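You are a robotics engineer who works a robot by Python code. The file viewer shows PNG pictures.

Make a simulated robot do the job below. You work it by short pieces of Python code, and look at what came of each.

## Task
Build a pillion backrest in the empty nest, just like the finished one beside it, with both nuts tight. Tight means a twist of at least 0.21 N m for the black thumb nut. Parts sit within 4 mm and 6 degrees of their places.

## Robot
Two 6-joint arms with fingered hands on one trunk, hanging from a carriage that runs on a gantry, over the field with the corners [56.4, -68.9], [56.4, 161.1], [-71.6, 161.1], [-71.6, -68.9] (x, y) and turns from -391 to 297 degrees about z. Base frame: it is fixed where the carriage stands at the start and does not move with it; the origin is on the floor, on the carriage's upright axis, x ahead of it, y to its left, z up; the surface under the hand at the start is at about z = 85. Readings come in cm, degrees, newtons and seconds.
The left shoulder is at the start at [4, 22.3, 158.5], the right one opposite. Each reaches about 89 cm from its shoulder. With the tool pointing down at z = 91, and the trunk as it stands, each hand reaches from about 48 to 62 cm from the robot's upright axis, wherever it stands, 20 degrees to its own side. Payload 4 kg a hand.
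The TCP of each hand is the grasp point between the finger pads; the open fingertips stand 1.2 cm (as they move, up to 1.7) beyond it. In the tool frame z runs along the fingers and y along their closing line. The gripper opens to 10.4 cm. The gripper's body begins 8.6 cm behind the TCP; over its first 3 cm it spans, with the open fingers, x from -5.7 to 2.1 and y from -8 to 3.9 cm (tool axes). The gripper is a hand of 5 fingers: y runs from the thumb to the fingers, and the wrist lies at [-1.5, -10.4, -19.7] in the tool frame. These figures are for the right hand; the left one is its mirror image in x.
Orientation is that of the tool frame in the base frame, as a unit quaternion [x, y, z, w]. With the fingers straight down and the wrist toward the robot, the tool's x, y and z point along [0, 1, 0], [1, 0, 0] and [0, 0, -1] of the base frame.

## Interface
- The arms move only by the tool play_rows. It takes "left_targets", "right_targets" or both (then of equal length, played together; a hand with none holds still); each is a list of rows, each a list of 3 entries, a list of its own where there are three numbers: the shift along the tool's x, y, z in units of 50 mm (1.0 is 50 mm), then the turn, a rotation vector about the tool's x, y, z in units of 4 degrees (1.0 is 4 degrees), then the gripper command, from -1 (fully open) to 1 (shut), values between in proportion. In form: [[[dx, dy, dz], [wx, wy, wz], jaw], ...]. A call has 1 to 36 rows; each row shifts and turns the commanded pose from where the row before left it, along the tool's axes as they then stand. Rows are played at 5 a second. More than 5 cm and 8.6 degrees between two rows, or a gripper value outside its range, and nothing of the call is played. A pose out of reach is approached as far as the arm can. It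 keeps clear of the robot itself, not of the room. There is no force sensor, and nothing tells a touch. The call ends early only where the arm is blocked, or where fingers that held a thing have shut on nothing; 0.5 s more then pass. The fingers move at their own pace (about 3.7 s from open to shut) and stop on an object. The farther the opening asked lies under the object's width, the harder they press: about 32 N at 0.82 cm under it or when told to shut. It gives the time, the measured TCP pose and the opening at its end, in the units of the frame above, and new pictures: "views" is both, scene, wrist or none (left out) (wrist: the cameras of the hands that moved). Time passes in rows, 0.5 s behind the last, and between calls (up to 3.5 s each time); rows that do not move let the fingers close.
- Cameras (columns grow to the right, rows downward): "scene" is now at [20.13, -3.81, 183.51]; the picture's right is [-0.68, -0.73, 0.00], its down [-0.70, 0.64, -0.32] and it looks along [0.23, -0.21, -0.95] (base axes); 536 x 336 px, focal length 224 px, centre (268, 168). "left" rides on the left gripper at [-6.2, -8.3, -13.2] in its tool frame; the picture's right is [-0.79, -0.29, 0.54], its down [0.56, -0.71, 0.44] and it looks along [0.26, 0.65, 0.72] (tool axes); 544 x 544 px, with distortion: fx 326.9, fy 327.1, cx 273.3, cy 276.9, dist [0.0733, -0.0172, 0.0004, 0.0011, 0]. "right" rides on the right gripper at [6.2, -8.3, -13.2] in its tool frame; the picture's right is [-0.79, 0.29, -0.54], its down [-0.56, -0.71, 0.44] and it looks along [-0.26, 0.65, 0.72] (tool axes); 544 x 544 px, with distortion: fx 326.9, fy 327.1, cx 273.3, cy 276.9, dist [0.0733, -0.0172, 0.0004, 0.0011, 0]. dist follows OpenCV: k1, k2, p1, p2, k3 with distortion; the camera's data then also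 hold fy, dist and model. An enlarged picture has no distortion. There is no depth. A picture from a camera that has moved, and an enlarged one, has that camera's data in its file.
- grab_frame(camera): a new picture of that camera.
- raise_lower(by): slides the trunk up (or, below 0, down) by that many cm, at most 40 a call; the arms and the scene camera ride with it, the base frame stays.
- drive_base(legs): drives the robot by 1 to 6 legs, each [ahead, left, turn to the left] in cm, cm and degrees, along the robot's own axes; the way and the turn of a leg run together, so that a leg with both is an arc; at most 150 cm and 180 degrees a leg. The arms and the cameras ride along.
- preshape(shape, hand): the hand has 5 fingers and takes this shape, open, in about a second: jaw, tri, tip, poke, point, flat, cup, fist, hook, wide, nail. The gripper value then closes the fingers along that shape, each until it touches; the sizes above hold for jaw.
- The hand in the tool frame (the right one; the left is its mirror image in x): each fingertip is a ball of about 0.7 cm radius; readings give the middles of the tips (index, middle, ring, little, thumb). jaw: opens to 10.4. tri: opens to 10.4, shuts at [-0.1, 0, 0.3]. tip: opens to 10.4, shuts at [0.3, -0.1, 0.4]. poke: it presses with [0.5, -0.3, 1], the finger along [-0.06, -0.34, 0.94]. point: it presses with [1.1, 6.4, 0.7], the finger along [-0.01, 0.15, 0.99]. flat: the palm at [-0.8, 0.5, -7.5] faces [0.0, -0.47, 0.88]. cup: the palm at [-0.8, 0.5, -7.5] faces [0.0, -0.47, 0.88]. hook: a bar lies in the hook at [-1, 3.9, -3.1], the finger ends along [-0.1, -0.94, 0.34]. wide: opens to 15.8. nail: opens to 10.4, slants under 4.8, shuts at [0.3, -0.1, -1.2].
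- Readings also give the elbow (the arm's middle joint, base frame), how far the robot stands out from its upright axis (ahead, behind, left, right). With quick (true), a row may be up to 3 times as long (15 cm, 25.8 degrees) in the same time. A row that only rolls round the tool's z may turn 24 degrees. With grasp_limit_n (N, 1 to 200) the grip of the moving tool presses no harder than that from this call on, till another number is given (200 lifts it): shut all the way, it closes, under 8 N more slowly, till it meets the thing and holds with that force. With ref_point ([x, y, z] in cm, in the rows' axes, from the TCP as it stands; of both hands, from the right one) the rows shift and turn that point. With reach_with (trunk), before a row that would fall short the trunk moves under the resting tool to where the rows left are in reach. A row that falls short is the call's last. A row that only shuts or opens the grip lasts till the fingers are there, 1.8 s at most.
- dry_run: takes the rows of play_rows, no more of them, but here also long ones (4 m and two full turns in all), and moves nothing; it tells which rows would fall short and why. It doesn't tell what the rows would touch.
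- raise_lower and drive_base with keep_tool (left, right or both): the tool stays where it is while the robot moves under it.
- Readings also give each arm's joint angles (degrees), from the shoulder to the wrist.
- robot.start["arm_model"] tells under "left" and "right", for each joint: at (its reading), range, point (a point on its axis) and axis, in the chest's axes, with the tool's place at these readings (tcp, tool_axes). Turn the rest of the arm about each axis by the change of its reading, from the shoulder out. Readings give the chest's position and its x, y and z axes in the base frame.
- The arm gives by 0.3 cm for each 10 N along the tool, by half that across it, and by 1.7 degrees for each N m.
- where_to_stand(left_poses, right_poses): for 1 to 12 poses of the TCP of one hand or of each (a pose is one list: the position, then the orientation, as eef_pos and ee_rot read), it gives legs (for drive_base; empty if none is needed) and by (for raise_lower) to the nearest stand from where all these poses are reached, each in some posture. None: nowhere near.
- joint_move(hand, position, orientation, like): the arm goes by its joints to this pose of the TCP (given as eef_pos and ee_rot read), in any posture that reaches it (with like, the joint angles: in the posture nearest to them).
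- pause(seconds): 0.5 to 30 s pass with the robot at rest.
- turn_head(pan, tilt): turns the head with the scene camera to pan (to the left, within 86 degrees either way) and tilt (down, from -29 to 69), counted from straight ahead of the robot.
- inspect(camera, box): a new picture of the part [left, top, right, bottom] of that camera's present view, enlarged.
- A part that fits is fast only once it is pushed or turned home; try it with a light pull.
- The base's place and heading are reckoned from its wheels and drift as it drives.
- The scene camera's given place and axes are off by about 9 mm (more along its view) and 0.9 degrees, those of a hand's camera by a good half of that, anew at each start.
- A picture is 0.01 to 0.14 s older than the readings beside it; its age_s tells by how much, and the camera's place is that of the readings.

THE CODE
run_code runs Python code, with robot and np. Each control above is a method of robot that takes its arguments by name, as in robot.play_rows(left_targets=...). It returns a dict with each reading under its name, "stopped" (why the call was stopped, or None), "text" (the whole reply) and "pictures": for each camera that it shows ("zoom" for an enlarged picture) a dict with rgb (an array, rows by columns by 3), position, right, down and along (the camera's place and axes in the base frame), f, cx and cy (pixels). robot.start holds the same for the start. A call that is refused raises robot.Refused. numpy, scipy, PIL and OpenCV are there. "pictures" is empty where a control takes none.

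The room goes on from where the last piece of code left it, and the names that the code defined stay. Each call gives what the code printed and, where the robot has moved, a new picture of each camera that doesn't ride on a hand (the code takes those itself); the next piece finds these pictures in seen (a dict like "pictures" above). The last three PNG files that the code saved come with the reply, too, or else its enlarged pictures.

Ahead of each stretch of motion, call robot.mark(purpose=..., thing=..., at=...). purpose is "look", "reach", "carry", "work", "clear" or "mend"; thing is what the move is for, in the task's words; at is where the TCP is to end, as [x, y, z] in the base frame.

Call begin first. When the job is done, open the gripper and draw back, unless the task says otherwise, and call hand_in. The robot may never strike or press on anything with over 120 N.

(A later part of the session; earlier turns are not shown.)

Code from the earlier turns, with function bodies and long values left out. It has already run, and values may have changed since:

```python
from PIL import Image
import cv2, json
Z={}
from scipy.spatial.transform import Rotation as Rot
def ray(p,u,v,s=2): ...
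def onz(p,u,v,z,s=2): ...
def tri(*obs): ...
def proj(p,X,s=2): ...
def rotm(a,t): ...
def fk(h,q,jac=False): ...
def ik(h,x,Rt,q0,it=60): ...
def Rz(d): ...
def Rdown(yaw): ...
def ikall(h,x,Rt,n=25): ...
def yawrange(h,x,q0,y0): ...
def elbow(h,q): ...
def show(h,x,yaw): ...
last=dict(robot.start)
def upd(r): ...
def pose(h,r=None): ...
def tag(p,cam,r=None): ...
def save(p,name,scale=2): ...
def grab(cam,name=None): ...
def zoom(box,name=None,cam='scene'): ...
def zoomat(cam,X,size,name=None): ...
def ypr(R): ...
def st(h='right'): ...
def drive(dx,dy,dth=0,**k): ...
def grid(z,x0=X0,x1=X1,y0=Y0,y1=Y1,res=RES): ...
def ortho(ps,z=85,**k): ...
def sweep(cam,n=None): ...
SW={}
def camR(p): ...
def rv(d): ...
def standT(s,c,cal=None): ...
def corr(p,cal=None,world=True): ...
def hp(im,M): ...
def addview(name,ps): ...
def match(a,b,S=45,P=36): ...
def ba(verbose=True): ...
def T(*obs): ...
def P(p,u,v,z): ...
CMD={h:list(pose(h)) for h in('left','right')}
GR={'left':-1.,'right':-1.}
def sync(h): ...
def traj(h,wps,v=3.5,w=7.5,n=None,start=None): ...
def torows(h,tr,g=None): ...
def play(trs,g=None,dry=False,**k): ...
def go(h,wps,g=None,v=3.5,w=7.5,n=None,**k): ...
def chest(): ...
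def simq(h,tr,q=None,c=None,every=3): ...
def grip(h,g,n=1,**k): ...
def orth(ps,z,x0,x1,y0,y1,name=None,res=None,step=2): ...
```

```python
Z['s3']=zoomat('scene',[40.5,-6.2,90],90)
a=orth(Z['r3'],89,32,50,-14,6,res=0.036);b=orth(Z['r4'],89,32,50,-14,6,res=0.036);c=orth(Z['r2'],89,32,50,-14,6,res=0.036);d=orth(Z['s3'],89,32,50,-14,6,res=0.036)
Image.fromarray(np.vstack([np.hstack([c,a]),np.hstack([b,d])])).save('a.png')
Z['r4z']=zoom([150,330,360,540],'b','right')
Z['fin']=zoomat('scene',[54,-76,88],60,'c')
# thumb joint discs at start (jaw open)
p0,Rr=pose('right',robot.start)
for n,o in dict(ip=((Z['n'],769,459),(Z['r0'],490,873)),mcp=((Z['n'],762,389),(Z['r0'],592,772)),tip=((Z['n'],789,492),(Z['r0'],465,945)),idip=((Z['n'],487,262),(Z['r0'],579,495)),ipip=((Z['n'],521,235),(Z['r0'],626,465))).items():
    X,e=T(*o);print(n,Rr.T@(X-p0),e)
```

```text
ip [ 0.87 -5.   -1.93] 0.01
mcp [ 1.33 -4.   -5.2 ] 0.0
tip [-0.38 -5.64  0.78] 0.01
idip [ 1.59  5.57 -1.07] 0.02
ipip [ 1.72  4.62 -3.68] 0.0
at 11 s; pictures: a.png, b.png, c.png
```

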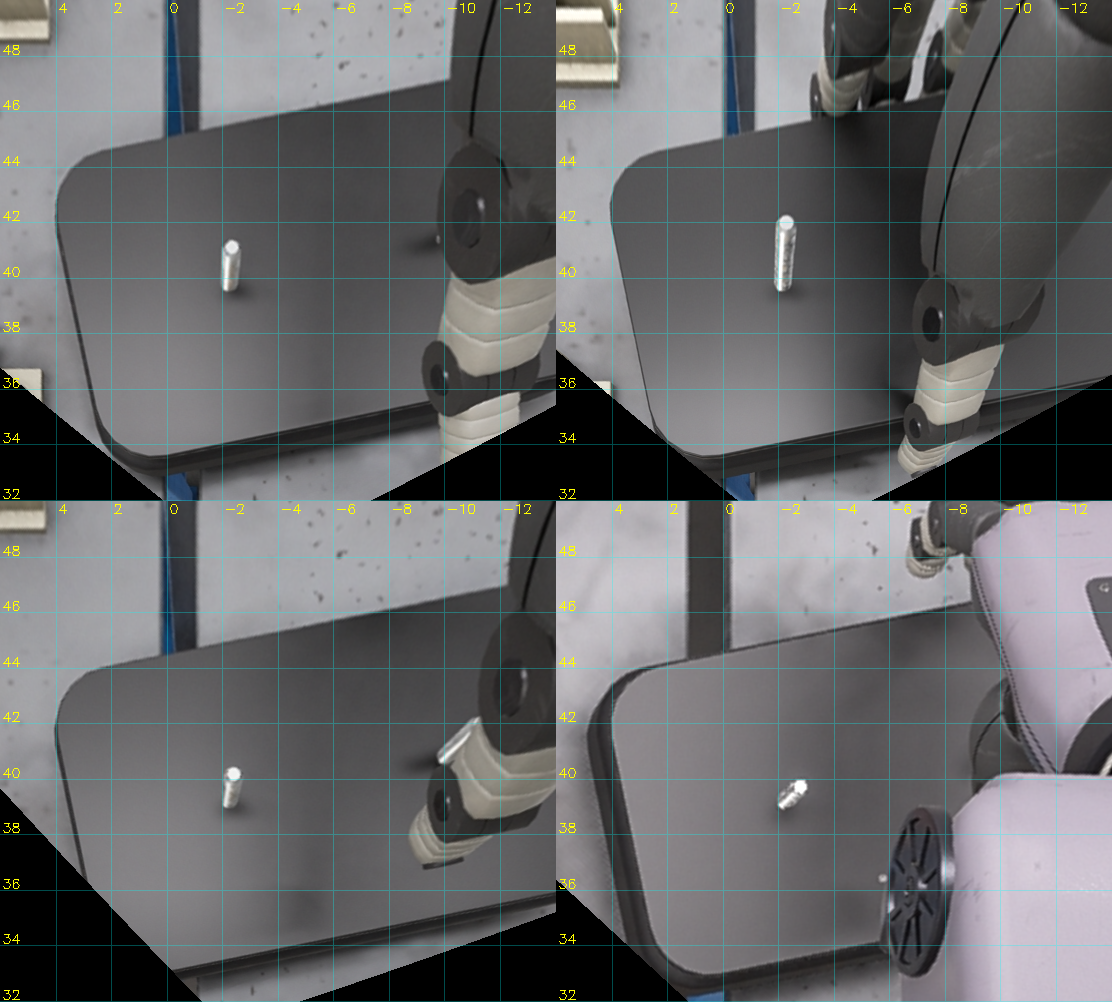

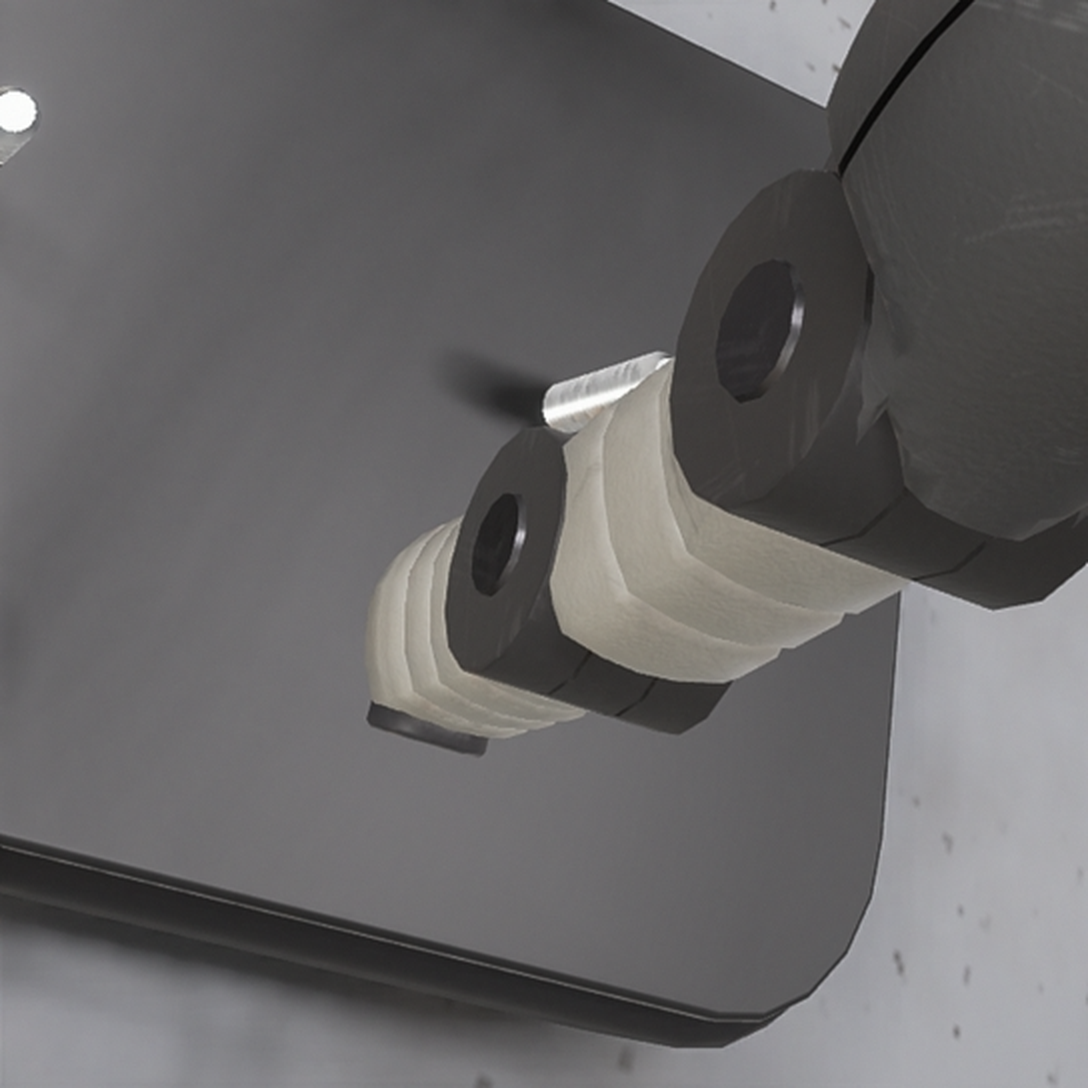

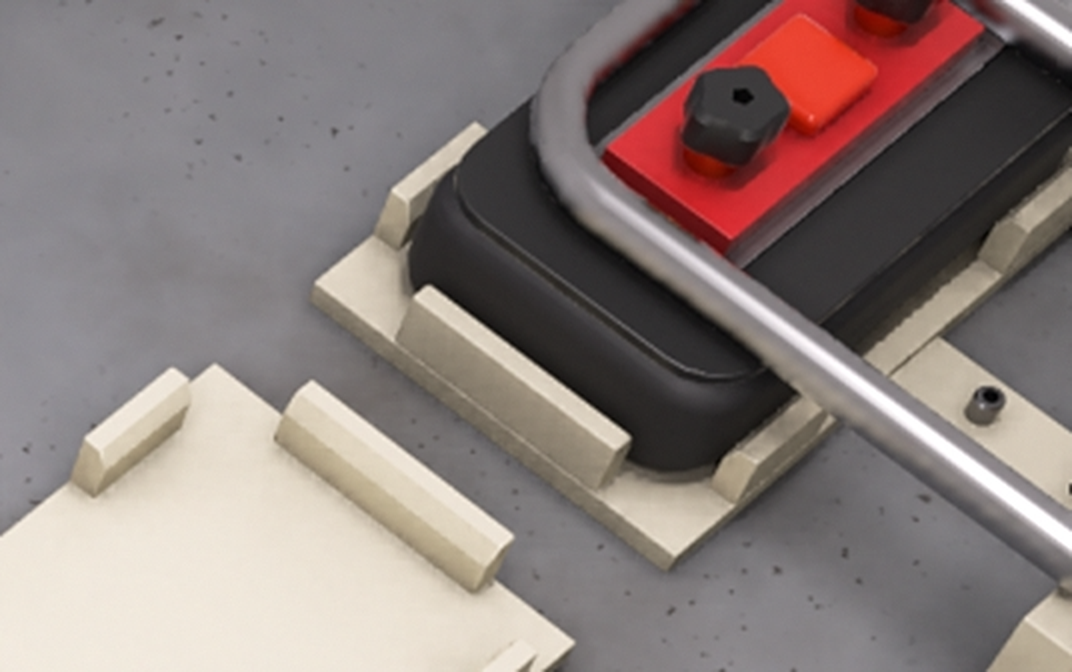

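```python
def Rx(d): return rotm([1,0,0],np.radians(d))
def Ry(d): return rotm([0,1,0],np.radians(d))
def showR(h,x,R):
    S=ikall(h,np.array(x,float),R,40)
    for q in S: print('   ',q.round(0),'elbow',elbow(h,q).round(0))
    return S
tipR=np.array([0,5.87,0.35])
for phi in (40,50):
  R=Rx(phi)@Rdown(-90)
  for dx in (32,38,44):
    for dz in (-70.7,-61):
        x=np.array([dx,-10.7,dz])-R@tipR;print(phi,dx,dz,x);showR('right',x,R)
for dx in (36,42,48):
    for dz in (-72,-66,-60):
        print('hoop',dx,dz);showR('right',[dx,-7.5,dz],Rdown(90))
```

```text
40 32 -70.7 [ 32.    -6.43 -66.66]
40 32 -61 [ 32.    -6.43 -56.96]
40 38 -70.7 [ 38.    -6.43 -66.66]
    [  1. -21.   0.  69. -19. -71.  97.] elbow [  8. -10. -32.]
40 38 -61 [ 38.    -6.43 -56.96]
40 44 -70.7 [ 44.    -6.43 -66.66]
    [ 13. -19.   0.  55. -16. -69. 100.] elbow [ 14. -11. -31.]
40 44 -61 [ 44.    -6.43 -56.96]
50 32 -70.7 [ 32.    -7.19 -65.98]
    [ -9. -18.   0.  83.  -5. -74.  89.] elbow [  2. -12. -33.]
50 32 -61 [ 32.    -7.19 -56.28]
50 38 -70.7 [ 38.    -7.19 -65.98]
    [  1. -16.   0.  73.  -3. -74.  91.] elbow [  7. -13. -33.]
50 38 -61 [ 38.    -7.19 -56.28]
    [ -2. -21.   0.  94.  -8. -92.  89.] elbow [  6. -10. -32.]
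50 44 -70.7 [ 44.    -7.19 -65.98]
    [ 12. -14.   0.  60.  -1. -72.  93.] elbow [ 14. -14. -32.]
50 44 -61 [ 44.    -7.19 -56.28]
    [  8. -18.   0.  83.  -5. -91.  92.] elbow [ 11. -12. -32.]
hoop 36 -72
    [   8.  -10.    0.   57.   30.  -67. -101.] elbow [ 12. -16. -33.]
    [  10.    0.    0.   40. -135.   59.   63.] elbow [ 13. -22. -33.]
hoop 36 -66
    [  2. -12.   0.  76.  25. -79. -95.] elbow [  8. -15. -34.]
    [   3.    0.    0.   62. -140.   71.   74.] elbow [  9. -23. -34.]
hoop 36 -60
    [ -1. -15.   0.  90.  22. -90. -90.] elbow [  7. -14. -33.]
    [   0.    1.    0.   77. -142.   80.   82.] elbow [  7. -23. -34.]
hoop 42 -72
    [  24.   -9.    0.   33.   34.  -60. -105.] elbow [ 21. -17. -30.]
hoop 42 -66
    [  15.    0.    0.   47. -139.   68.   72.] elbow [ 16. -23. -32.]
    [ 14. -10.   0.  62.  28. -76. -95.] elbow [ 15. -16. -32.]
hoop 42 -60
    [  11.    1.    0.   65. -141.   79.   81.] elbow [ 13. -23. -33.]
    [ 10. -12.   0.  78.  25. -87. -89.] elbow [ 13. -15. -33.]
hoop 48 -72
hoop 48 -66
    [ 29.  -9.   0.  39.  32. -68. -98.] elbow [ 23. -17. -28.]
    [  32.    0.    0.   18. -135.   59.   63.] elbow [ 25. -22. -27.]
hoop 48 -60
    [  23.    1.    0.   47. -141.   74.   77.] elbow [ 20. -23. -31.]
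    [ 21. -10.   0.  62.  27. -82. -90.] elbow [ 19. -16. -30.]
at 11 s; pictures: none, as the robot has not moved
```

```python
def p7(p,R): return list(map(float,p))+Rot.from_matrix(R).as_quat().tolist()
def padposes(c,yaw,gap,phi):
    # c: point between the fingertip centres; gap: half distance between the tip centres
    out={}
    for h,s in(('right',-1),('left',1)):
        R=Rz(yaw)@Rx(-s*phi)@Rdown(s*90)
        out[h]=(np.array(c)+Rz(yaw)@np.array([0,s*gap,0])-R@np.array([s*0.2,5.87,0.36]),R)
    return out
for phi in (50,60,70):
    R=Rx(phi)@Rdown(-90)
    for dx in (40,46):
        for dz in (-70.7,-62):
            x=np.array([dx,-10.7,dz])-R@tipR;print(phi,dx,dz);showR('right',x,R)
    A=[padposes([40,-6.2,z],11,10.7,phi) for z in(87.7,96.5)]
    r=robot.where_to_stand(left_poses=[p7(*a['left']) for a in A],right_poses=[p7(*a['right']) for a in A]);print(r['text'])
```

```text
50 40 -70.7
    [  4. -15.   0.  69.  -2. -74.  92.] elbow [ 10. -13. -33.]
50 40 -62
    [  1. -20.   0.  89.  -7. -90.  90.] elbow [  8. -11. -32.]
50 46 -70.7
    [ 16. -14.   0.  55.  -0. -70.  94.] elbow [ 16. -14. -31.]
50 46 -62
    [ 11. -17.   0.  77.  -3. -88.  93.] elbow [ 13. -12. -32.]
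legs: None
by: None
60 40 -70.7
    [   5.    4.    0.   61. -151.   69. -101.] elbow [ 10. -24. -34.]
    [  5. -10.   0.  71.  14. -76.  87.] elbow [ 10. -16. -34.]
60 40 -62
    [  1. -13.   0.  91.  10. -92.  91.] elbow [  7. -15. -34.]
    [   1.    5.    0.   83. -152.   85.  -93.] elbow [  8. -25. -34.]
60 46 -70.7
    [ 16.  -9.   0.  56.  16. -72.  87.] elbow [ 16. -17. -32.]
    [  17.    3.    0.   45. -151.   66. -104.] elbow [ 17. -24. -32.]
60 46 -62
    [ 11. -11.   0.  79.  12. -90.  92.] elbow [ 13. -16. -33.]
    [  12.    4.    0.   70. -153.   83.  -94.] elbow [ 14. -25. -33.]
legs: [[15.0, -22.5, 0.0]]
by: 0.0
70 40 -70.7
    [   7.    7.    0.   52. -136.   67. -111.] elbow [ 11. -26. -34.]
    [  6.  -4.   0.  69.  30. -76.  83.] elbow [ 10. -20. -34.]
70 40 -62
    [   2.    9.    0.   76. -138.   81.  -98.] elbow [  8. -28. -34.]
    [  1.  -6.   0.  91.  27. -91.  91.] elbow [  7. -19. -34.]
70 46 -70.7
    [ 18.  -4.   0.  52.  31. -72.  81.] elbow [ 18. -20. -32.]
    [  20.    6.    0.   34. -136.   64. -116.] elbow [ 19. -26. -31.]
70 46 -62
    [  12.    8.    0.   63. -139.   80. -101.] elbow [ 14. -27. -33.]
    [ 11.  -5.   0.  78.  28. -89.  90.] elbow [ 14. -19. -33.]
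legs: [[7.5, -22.5, 0.0]]
by: -10.0
at 11 s; pictures: scene
```

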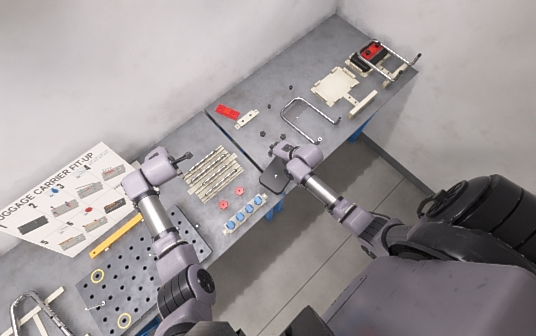

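```python
c0,_=chest()
def dry(h,wps):
    return robot.dry_run(**{h+'_targets':torows(h,wps)})['text']
for phi in (60,65):
  for dx in (40,45):
    w=[padposes(c0+[dx,0,dz],0,gp,phi)['right'] for dz,gp in((-60,14),(-70.7,10.3),(-62,10.3))]
    print(phi,dx,dry('right',w))
for dx in (40,45):
    w=[(c0+[dx,-7.5,dz],Rdown(90)) for dz in(-56,-66,-58)]
    print('hoop',dx,dry('right',w))
```

```text
60 40 right hand would fall short: row 3 (row 3: the arm would meet the robot's body; short by 5.2 cm and 0.0 degrees; another posture of the arm reaches the last pose; with reach_with the robot looks for a place from which the rows are in reach)
right fingertips at the last pose, as now bent (base frame): [[41.4, 13.4, 97.4], [39.4, 13.4, 97.4], [37.4, 13.0, 97.4], [35.1, 11.9, 98.4], [40.4, 18.2, 105.9]]
60 45 right hand would fall short: row 3 (row 3: the arm would meet the robot's body; short by 0.8 cm and 0.0 degrees; another posture of the arm reaches the last pose; with reach_with the robot looks for a place from which the rows are in reach)
right fingertips at the last pose, as now bent (base frame): [[46.4, 13.4, 97.4], [44.4, 13.4, 97.4], [42.4, 13.0, 97.4], [40.1, 11.9, 98.4], [45.4, 18.2, 105.9]]
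65 40 every row is in reach
right fingertips at the last pose, as now bent (base frame): [[41.4, 13.3, 97.5], [39.4, 13.3, 97.5], [37.4, 13.0, 97.4], [35.1, 11.7, 98.4], [40.4, 17.3, 106.3]]
65 45 every row is in reach
right fingertips at the last pose, as now bent (base frame): [[46.4, 13.3, 97.5], [44.4, 13.3, 97.5], [42.4, 13.0, 97.4], [40.1, 11.7, 98.3], [45.4, 17.3, 106.3]]
hoop 40 right hand would fall short: row 1, 2, 3 (row 1: the arm would meet the robot's body; short by 2.0 cm and 7.0 degrees; another posture of the arm reaches the last pose; with reach_with the robot looks for a place from which the rows are in reach)
right fingertips at the last pose, as now bent (base frame): [[39.2, 20.3, 100.1], [41.2, 20.3, 100.0], [43.2, 20.5, 100.3], [45.5, 20.2, 101.8], [40.2, 10.6, 100.2]]
hoop 45 right hand would fall short: row 1, 3 (row 1: the arm would meet the robot's body; short by 1.1 cm and 4.0 degrees; another posture of the arm reaches the last pose; with reach_with the robot looks for a place from which the rows are in reach)
right fingertips at the last pose, as now bent (base frame): [[44.2, 20.3, 100.0], [46.2, 20.3, 100.0], [48.2, 20.5, 100.3], [50.5, 20.2, 101.8], [45.2, 10.6, 100.1]]
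at 11 s; pictures: scene
```

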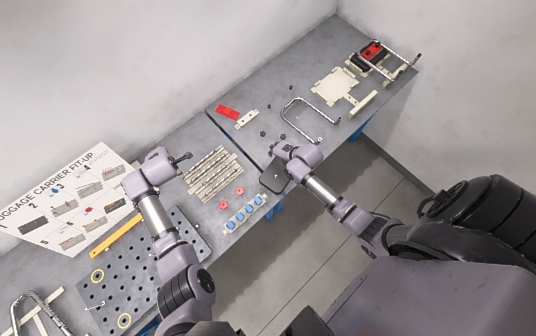

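```python
robot.mark(purpose='mend',thing='backrest pad',at=[41.5,-14.5,93])
go('right',[([43,-4,106],Rdown(3))],g=-0.32);st()
upd(robot.preshape(shape='jaw',hand='right'))
r=drive(-3,-29.25);st('left');st()
A=padposes([40,-6.25,99],11.2,13.5,60);c0,_=chest()
for h in A:
    q,e=ik(h,A[h][0]-c0,A[h][1],[10,4,0,70,-153,83,-94]);print(h,q,e);A[h]=A[h]+(q,)
SW['s4']=sweep('scene');addview('s4',SW['s4']);SW['l4']=sweep('left');addview('l4',SW['l4']);SW['r5']=sweep('right');addview('r5',SW['r5'])
print([match(a,b) for a in('s2','r1') for b in('s4','l4','r5')],match('s4','l4'),match('s4','r5'));ba()
Z['s4pad']=zoomat('scene',[40,-6.2,89],80);orth(Z['s4pad'],89,30,50,-19,7,'a');grab('right','b');grab('left','c');
```

```text
right t 12.7 pos [ 43.14  -4.02 105.9 ] yaw/tilt 3.08 [-0.16 -0.17] w 10.32 q [-8.8, 1.5, 0.0, 107.6, 3.3, -61.8, -3.0] stopped None base [-0.03, 23.02, -0.1] chest [0.15, 23.06, 158.45]
left t 15.8 pos [ 60.95  -3.03 106.4 ] yaw/tilt 0.08 [ 0.24 -0.08] w 10.37 q [30.6, -12.3, 0.0, 56.4, 163.9, 50.9, -171.1] stopped None base [-3.12, -6.14, -0.2] chest [-3.09, -6.37, 158.49]
right t 15.8 pos [ 40.12 -33.53 105.96] yaw/tilt 3.08 [ 0.   -0.16] w 10.31 q [-8.8, 1.5, 0.0, 107.7, 3.3, -61.8, -3.0] stopped None base [-3.12, -6.14, -0.2] chest [-3.09, -6.37, 158.49]
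right [  14.17    7.18    0.     71.36 -150.68   91.23 -104.12] 0
left [  -0.84    8.62    0.     89.58 -148.73   84.51  -80.21] 0
[843, 163, 391, 423, 160, 355] 157 376
rms 0.013 zt 84.92 0.22
scene [ 0.61  0.24  0.17  0.7  -0.49  0.14] sd [0.21 0.2  0.26 0.05 0.07 0.15]
left [-0.11 -0.05  0.3  -0.4   0.51  0.21] sd [0.22 0.22 0.23 0.11 0.1  0.13]
right [-0.05 -0.2  -0.35 -0.09  0.38  0.04] sd [0.2  0.2  0.23 0.09 0.08 0.12]
stand 1 [0.15 0.01 0.06] [0.08 0.08 0.06]
stand 2 [ 0.01  0.1  -0.02] [0.05 0.06 0.06]
view s2 [-0.01  0.03 -0.02  0.    0.03  0.03]
view s4 [ 0.   -0.    0.04  0.01 -0.01 -0.05]
view l4 [-0.01  0.    0.01 -0.04 -0.   -0.  ]
view r5 [-0.02  0.02  0.   -0.03  0.07  0.06]
at 16 s; pictures: scene, a.png, b.png, c.png
```

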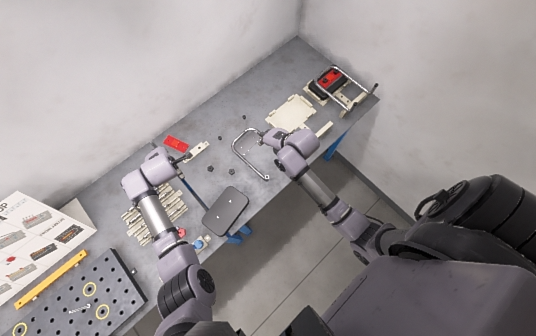

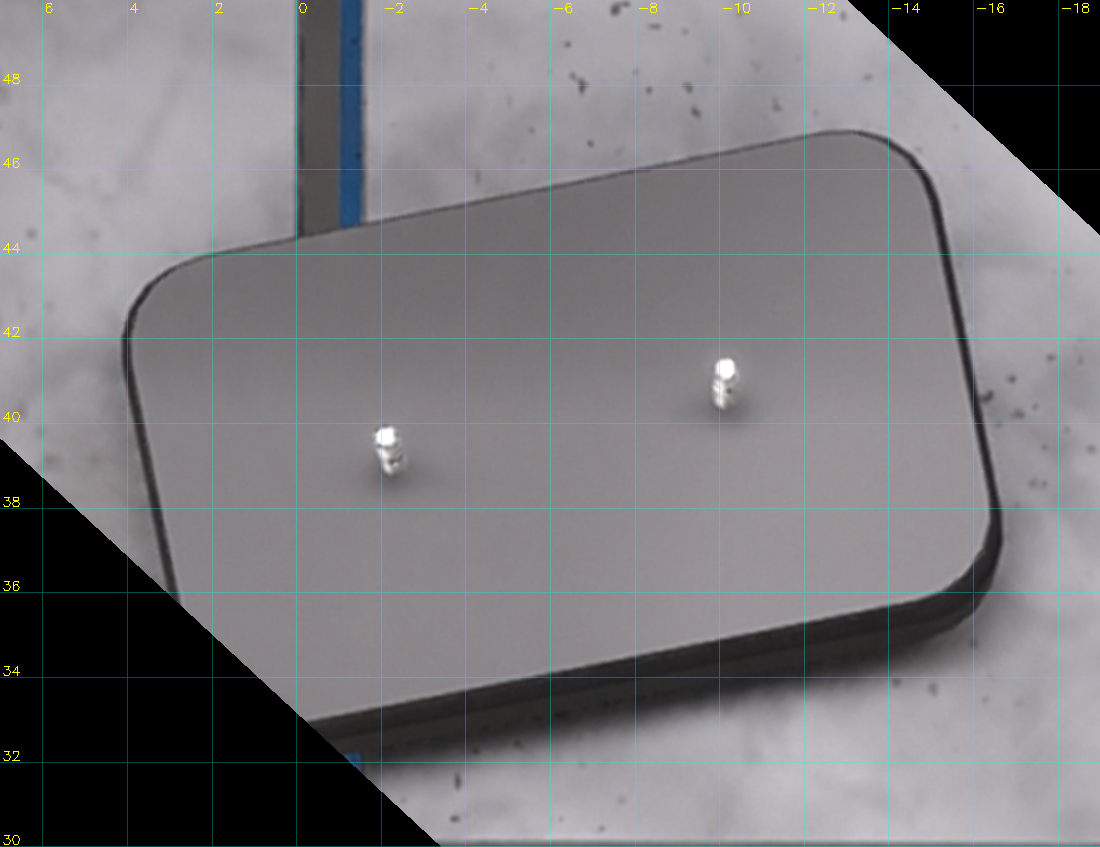

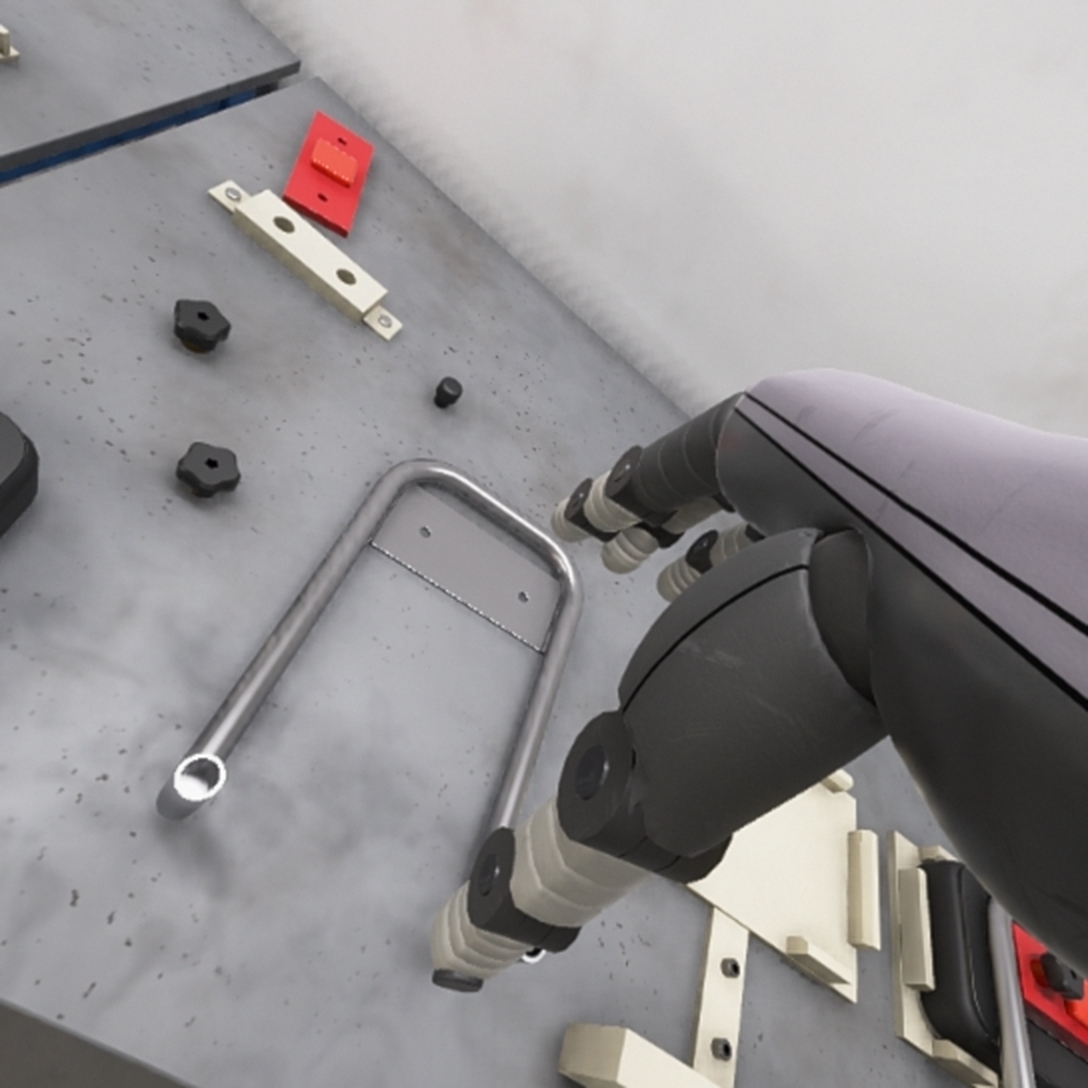

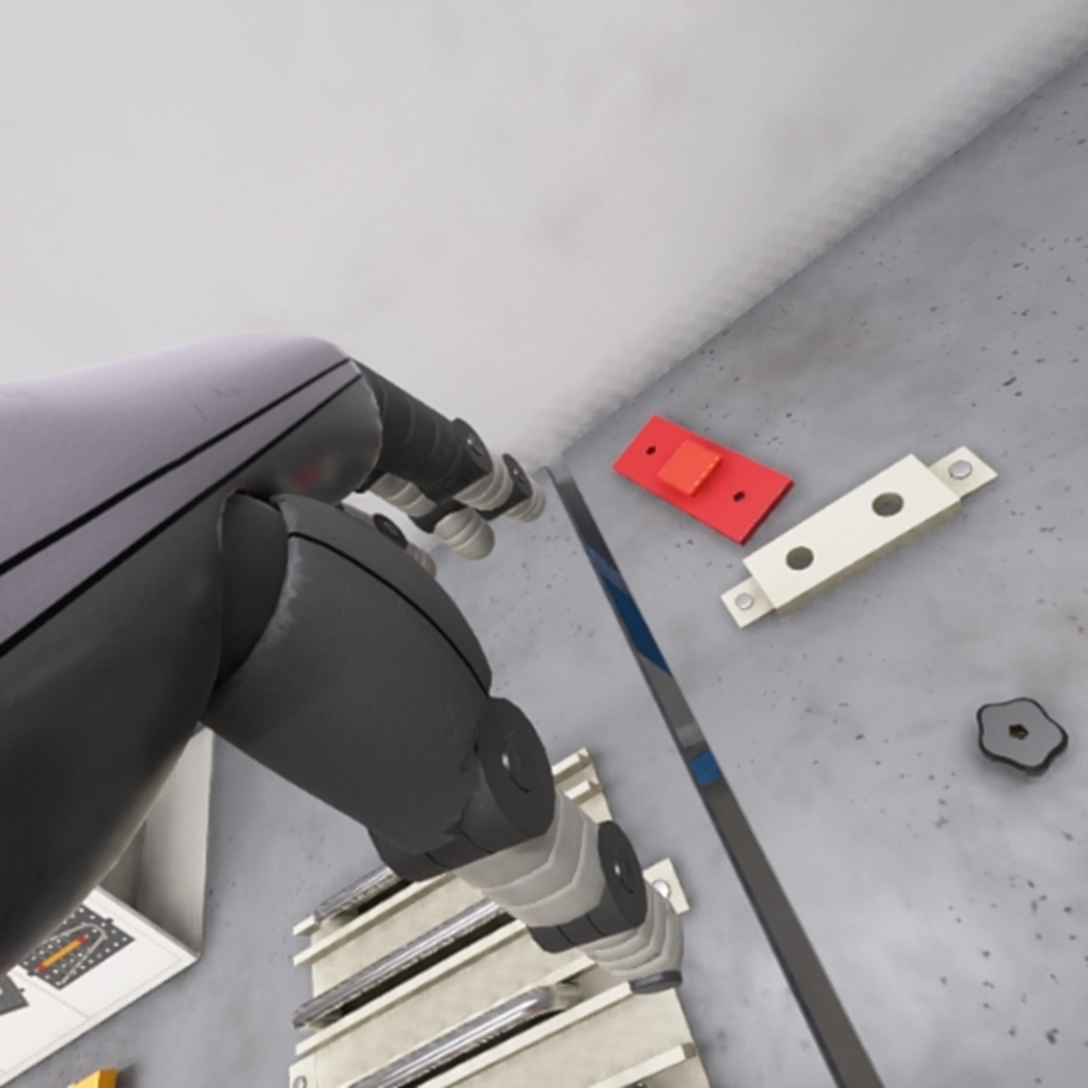

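```python
def jmove(h,p,R,like):
    r=upd(robot.joint_move(hand=h,position=list(map(float,p)),orientation=Rot.from_matrix(R).as_quat().tolist(),like=list(map(float,like))))
    CMD[h]=[np.array(p,float),R]
    if r['stopped']: sync(h)
    st(h);return r
Z['bl']=zoomat('scene',[36,9,87],50,'a')
GR['right']=-1.
A=padposes([39.85,-6.3,99],11.3,13.5,60)
robot.mark(purpose='reach',thing='backrest pad',at=padposes([39.85,-6.3,87.7],11.3,10.2,60)['left'][0].tolist())
try:
    jmove('left',*A['left'],[-0.8,8.6,0,89.6,-148.7,84.5,-80.2])
except robot.Refused as e: print('refused',e)
```

```text
left t 22.9 pos [ 37.98   4.32 104.24] yaw/tilt 101.46 [-58.75 -11.81] w 10.36 q [-1.3, 8.5, 0.0, 90.1, -149.0, 84.5, -79.9] stopped None base [-2.73, -6.2, 0.1] chest [-2.91, -6.26, 158.39]
at 23 s; pictures: scene, a.png
```

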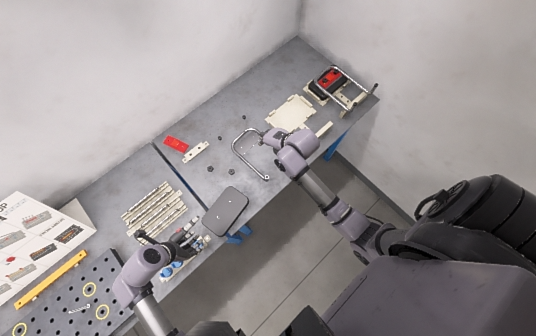

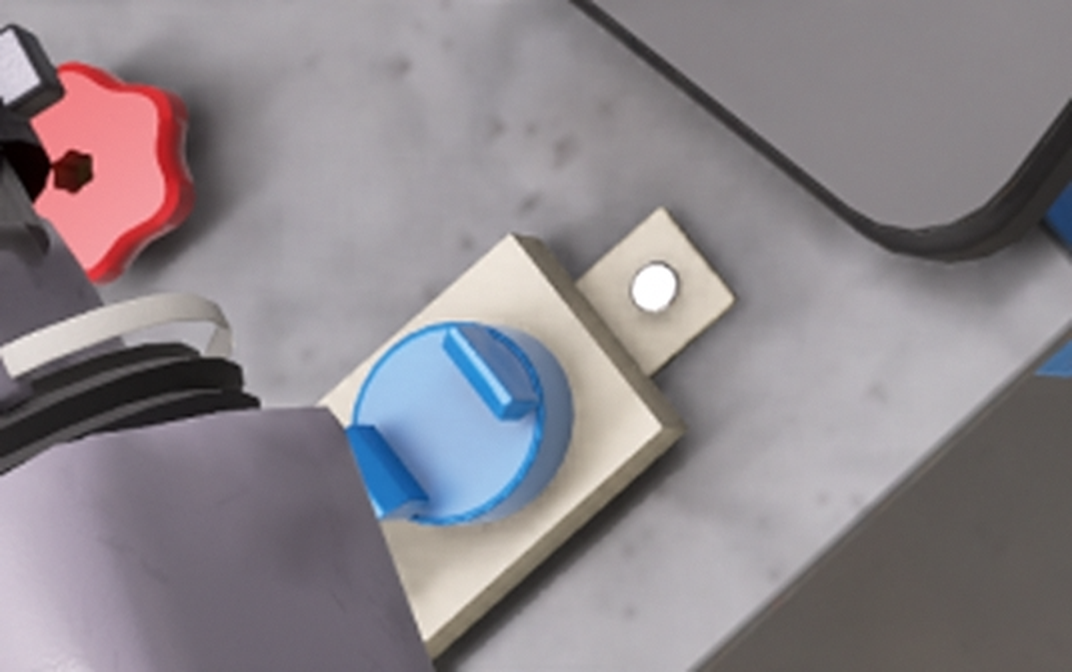

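```python
robot.mark(purpose='reach',thing='backrest pad',at=padposes([39.85,-6.3,87.7],11.3,10.2,60)['right'][0].tolist())
try:
    jmove('right',*A['right'],[14.2,7.2,0,71.4,-150.7,91.2,-104.1])
except robot.Refused as e: print('refused',e)
Z['l5']=grab('left','a');Z['r6']=grab('right','b')
a=[orth(p,z,30,40,5,16,res=0.03,step=1) for z in (89,90.5) for p in (Z['bl'],Z['s1'],Z['sg'])]
Image.fromarray(np.vstack([np.hstack(a[:3]),np.hstack(a[3:])])).save('c.png')
SW['l5']=sweep('left');addview('l5',SW['l5']);SW['r6']=sweep('right');addview('r6',SW['r6'])
print([match(a,b) for a in('s2','r1','s4') for b in('l5','r6')]);ba()
```

```text
right t 27.8 pos [ 42.12 -16.84 104.39] yaw/tilt -78.84 [58.75 11.52] w 10.31 q [13.6, 7.3, 0.0, 72.1, -150.7, 91.4, -103.9] stopped None base [-2.73, -6.2, 0.1] chest [-2.92, -6.25, 158.39]
[66, 123, 101, 118, 90, 137]
rms 0.013 zt 85.08 0.06
scene [ 0.8   0.67 -0.02  0.7  -0.5   0.06] sd [0.08 0.06 0.18 0.05 0.05 0.07]
left [-0.24  0.38 -0.09 -0.48  0.49  0.18] sd [0.06 0.05 0.08 0.06 0.06 0.07]
right [-0.3  -0.06 -0.83 -0.05  0.33 -0.03] sd [0.06 0.04 0.09 0.05 0.04 0.06]
stand 1 [0.13 0.01 0.06] [0.06 0.07 0.06]
stand 2 [ 0.    0.11 -0.02] [0.05 0.06 0.05]
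view l4 [ 0.01  0.01  0.03 -0.02  0.   -0.02]
view r5 [-0.02  0.02  0.02 -0.04  0.08  0.08]
view l5 [-0.04 -0.01 -0.02 -0.02 -0.02  0.02]
view r6 [ 0.02  0.01 -0.08  0.02 -0.04 -0.06]
at 28 s; pictures: scene, a.png, b.png, c.png
```

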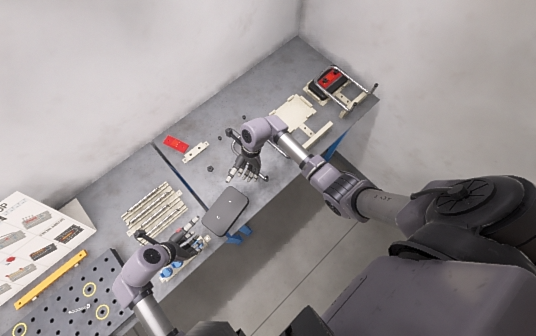

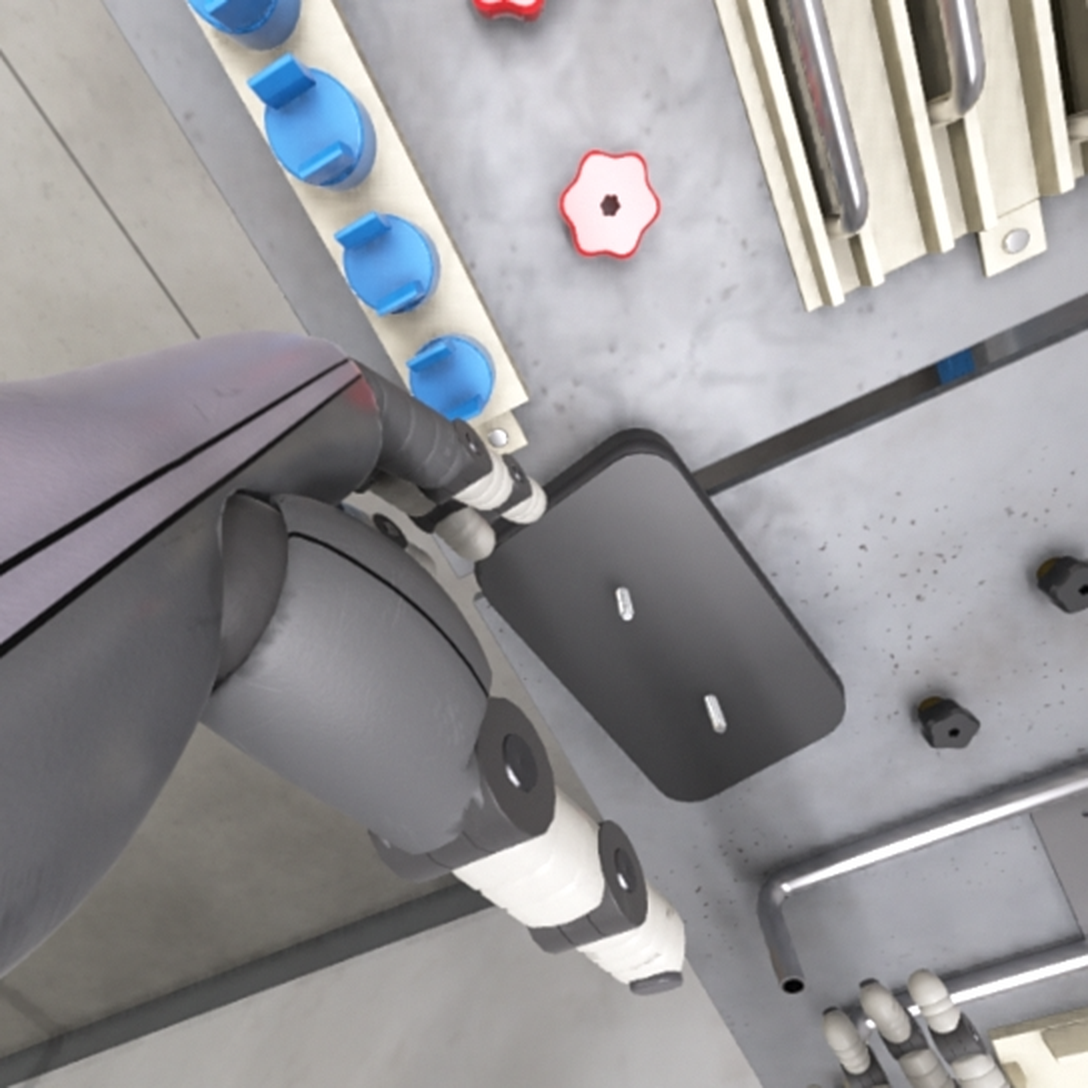

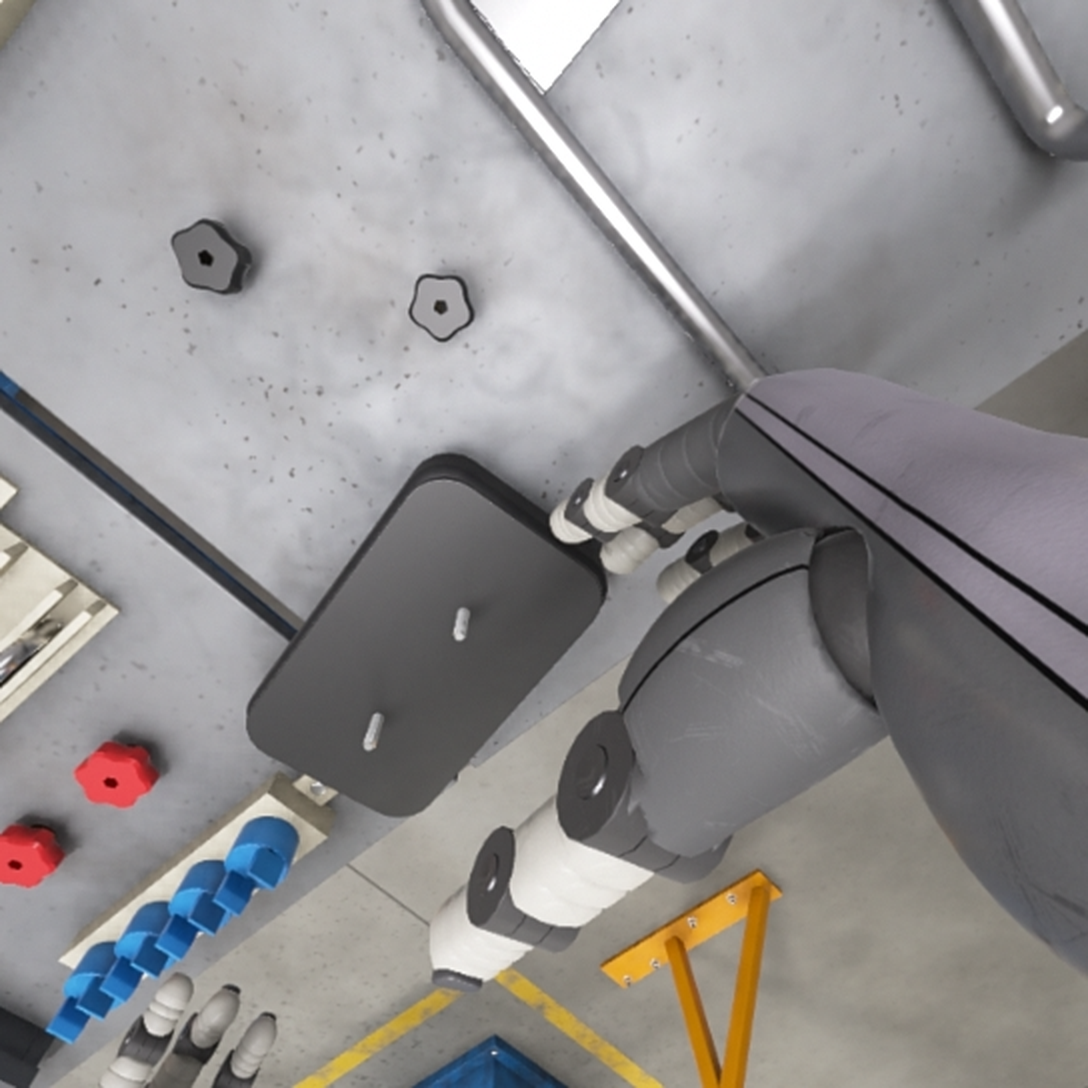

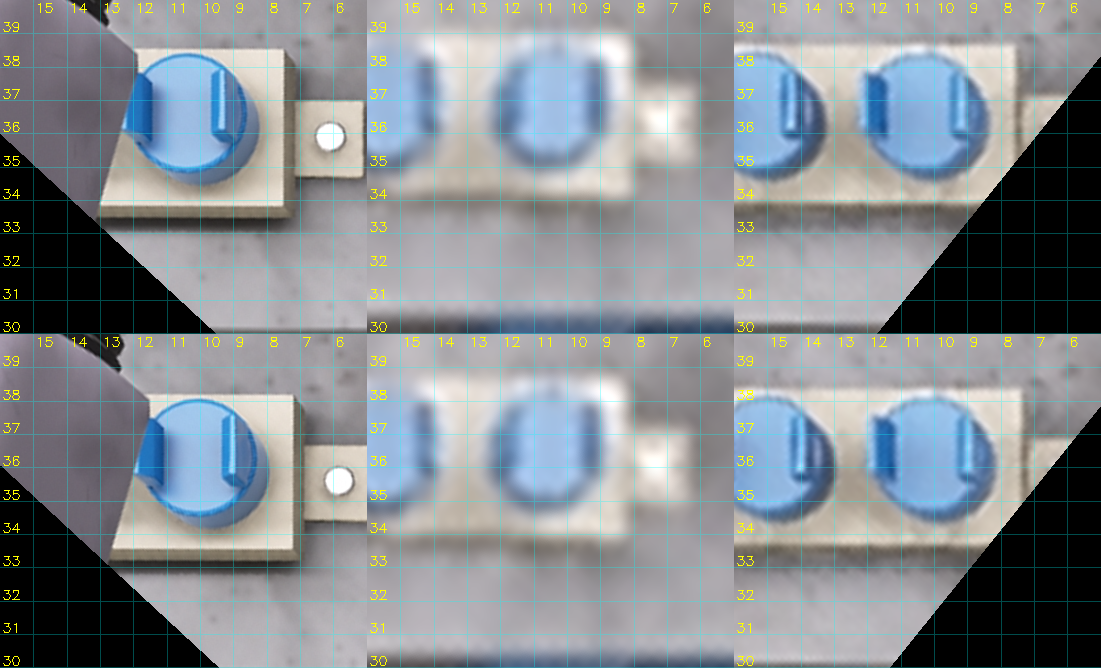

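```python
s1,e1=T((Z['l5'],627,613),(Z['r6'],370,742));s2,e2=T((Z['l5'],719,726),(Z['r6'],460,633));print(s1,e1,s2,e2,(s1+s2)/2,np.degrees(np.arctan2(s2[0]-s1[0],s1[1]-s2[1])))
def toolplane(p,u,v,h,axis,val):
    o,d=ray(corr(p,world=False),u,v);p0,Rr=pose(h,p['rd']);o=Rr.T@(o-p0);d=Rr.T@d;return o+d*(val-o[axis])/d[axis]
mp=toolplane(Z['n'],521,141,'right',0,-0.2);md=toolplane(Z['n'],503,190,'right',0,-0.35);print(mp,md,toolplane(Z['n'],521,235,'right',0,1.75))
pl,Rl=padposes([39.4,-6.15,87.85],11.3,11.2,60)['left']
for n,x in dict(mpip=[1,mp[1],mp[2]],mdip=[1,md[1],md[2]],tip=[1,5.9,0.4],ringpip=[3,mp[1]-.3,mp[2]-.3],little=[5.44,5.47,-1.77]).items(): print(n,pl+Rl@x)
Z['bl2']=zoomat('right',[36,9,89],90,'a');Z['bl3']=zoomat('left',[36,9,89],90,'b')
```

```text
[38.67 -2.16 91.11] 0.01 [40.21 -9.97 91.17] 0.0 [39.44 -6.06 91.14] 11.16174863738069
[-0.2   6.23 -4.05] [-0.35  6.47 -1.21] [ 1.75  4.2  -3.4 ]
mpip [35.64  8.6  89.74]
mdip [36.1   6.3  88.12]
tip [36.42  4.66 87.8 ]
ringpip [33.65  8.32 90.15]
little [31.74  5.42 89.26]
at 28 s; pictures: a.png, b.png
```

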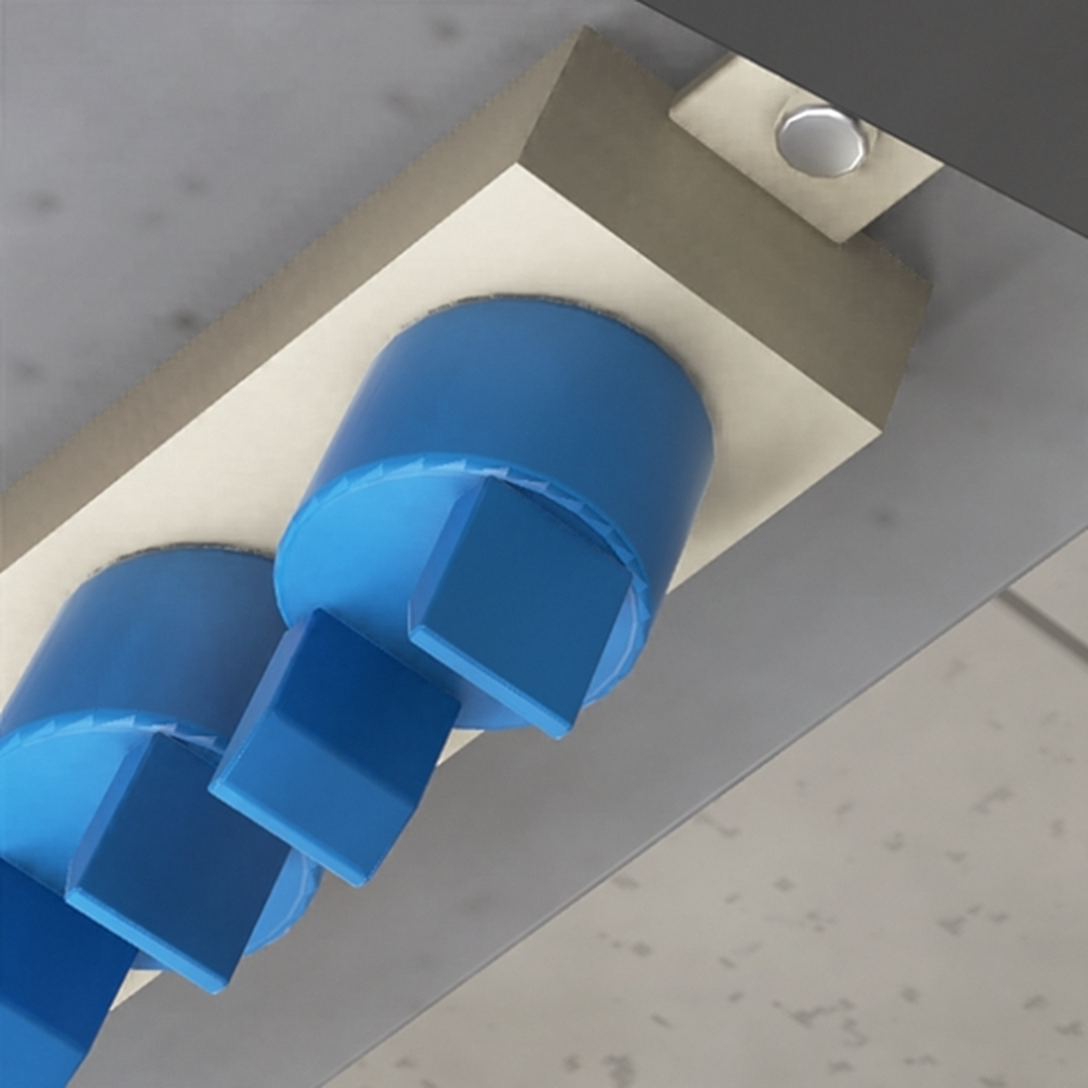

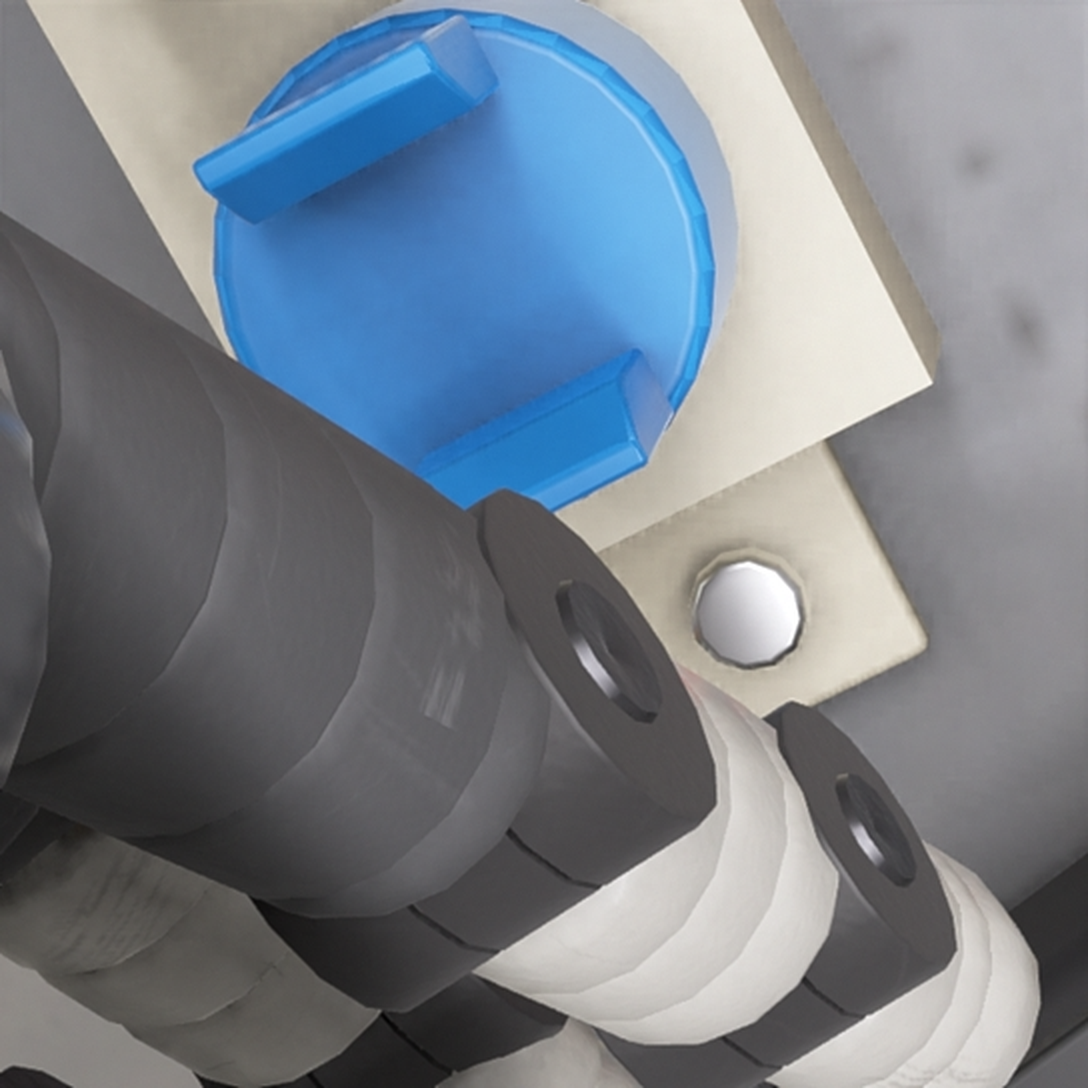

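```python
print('tab',T((Z['bl2'],412,634),(Z['bl3'],640,458)))
TIP={'right':np.array([-0.1,5.87,0.36]),'left':np.array([0.0,8.4,-1.5])};PHI={'right':60,'left':56}
def padposes(c,yaw,gap):
    out={}
    for h,s in(('right',-1),('left',1)):
        R=Rz(yaw)@Rx(-s*PHI[h])@Rdown(s*90)
        out[h]=(np.array(c)+Rz(yaw)@np.array([0,s*gap,0])-R@TIP[h],R)
    return out
c0,_=chest()
for c,yaw,gp in [([39.4,-6.17,87.85],11.2,11.2),([39.4,-6.17,87.85],11.2,10.2),([39.4,-6.17,96],0,10.2),([39.4,-4.5,96],0,10.2),([39.4,-4.5,88.4],0,10.2)]:
    A=padposes(c,yaw,gp)
    for h in A: print(h,c,*ik(h,A[h][0]-c0,A[h][1],last[h+'_joint angles']))
```

```text
tab (array([37.03,  9.05, 91.09]), np.float64(0.0))
right [39.4, -6.17, 87.85] [  17.97    3.51    0.     44.61 -152.47   70.19 -113.67] 0
left [39.4, -6.17, 87.85] [   2.95   -1.37    0.     68.78 -161.46   68.95  -85.06] 0
right [39.4, -6.17, 87.85] [  17.59    2.58    0.     45.25 -153.38   70.13 -112.89] 0
left [39.4, -6.17, 87.85] [   3.4    -2.51    0.     68.19 -162.66   68.68  -84.67] 0
right [39.4, -6.17, 96] [   5.42    3.63    0.     77.57 -153.22   83.89  -93.49] 0
left [39.4, -6.17, 96] [   5.09   -2.1     0.     81.93 -163.07   87.08  -90.69] 0
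right [39.4, -4.5, 96] [   5.47    1.46    0.     77.66 -155.39   83.81  -93.02] 0
left [39.4, -4.5, 96] [   5.01    0.2     0.     82.09 -160.78   87.25  -90.98] 0
right [39.4, -4.5, 88.4] [   9.31    1.12    0.     57.87 -154.11   69.33  -99.92] 0
left [39.4, -4.5, 88.4] [   7.96    0.12    0.     63.81 -159.96   72.8   -96.17] 0
at 28 s; pictures: none, as the robot has not moved
```

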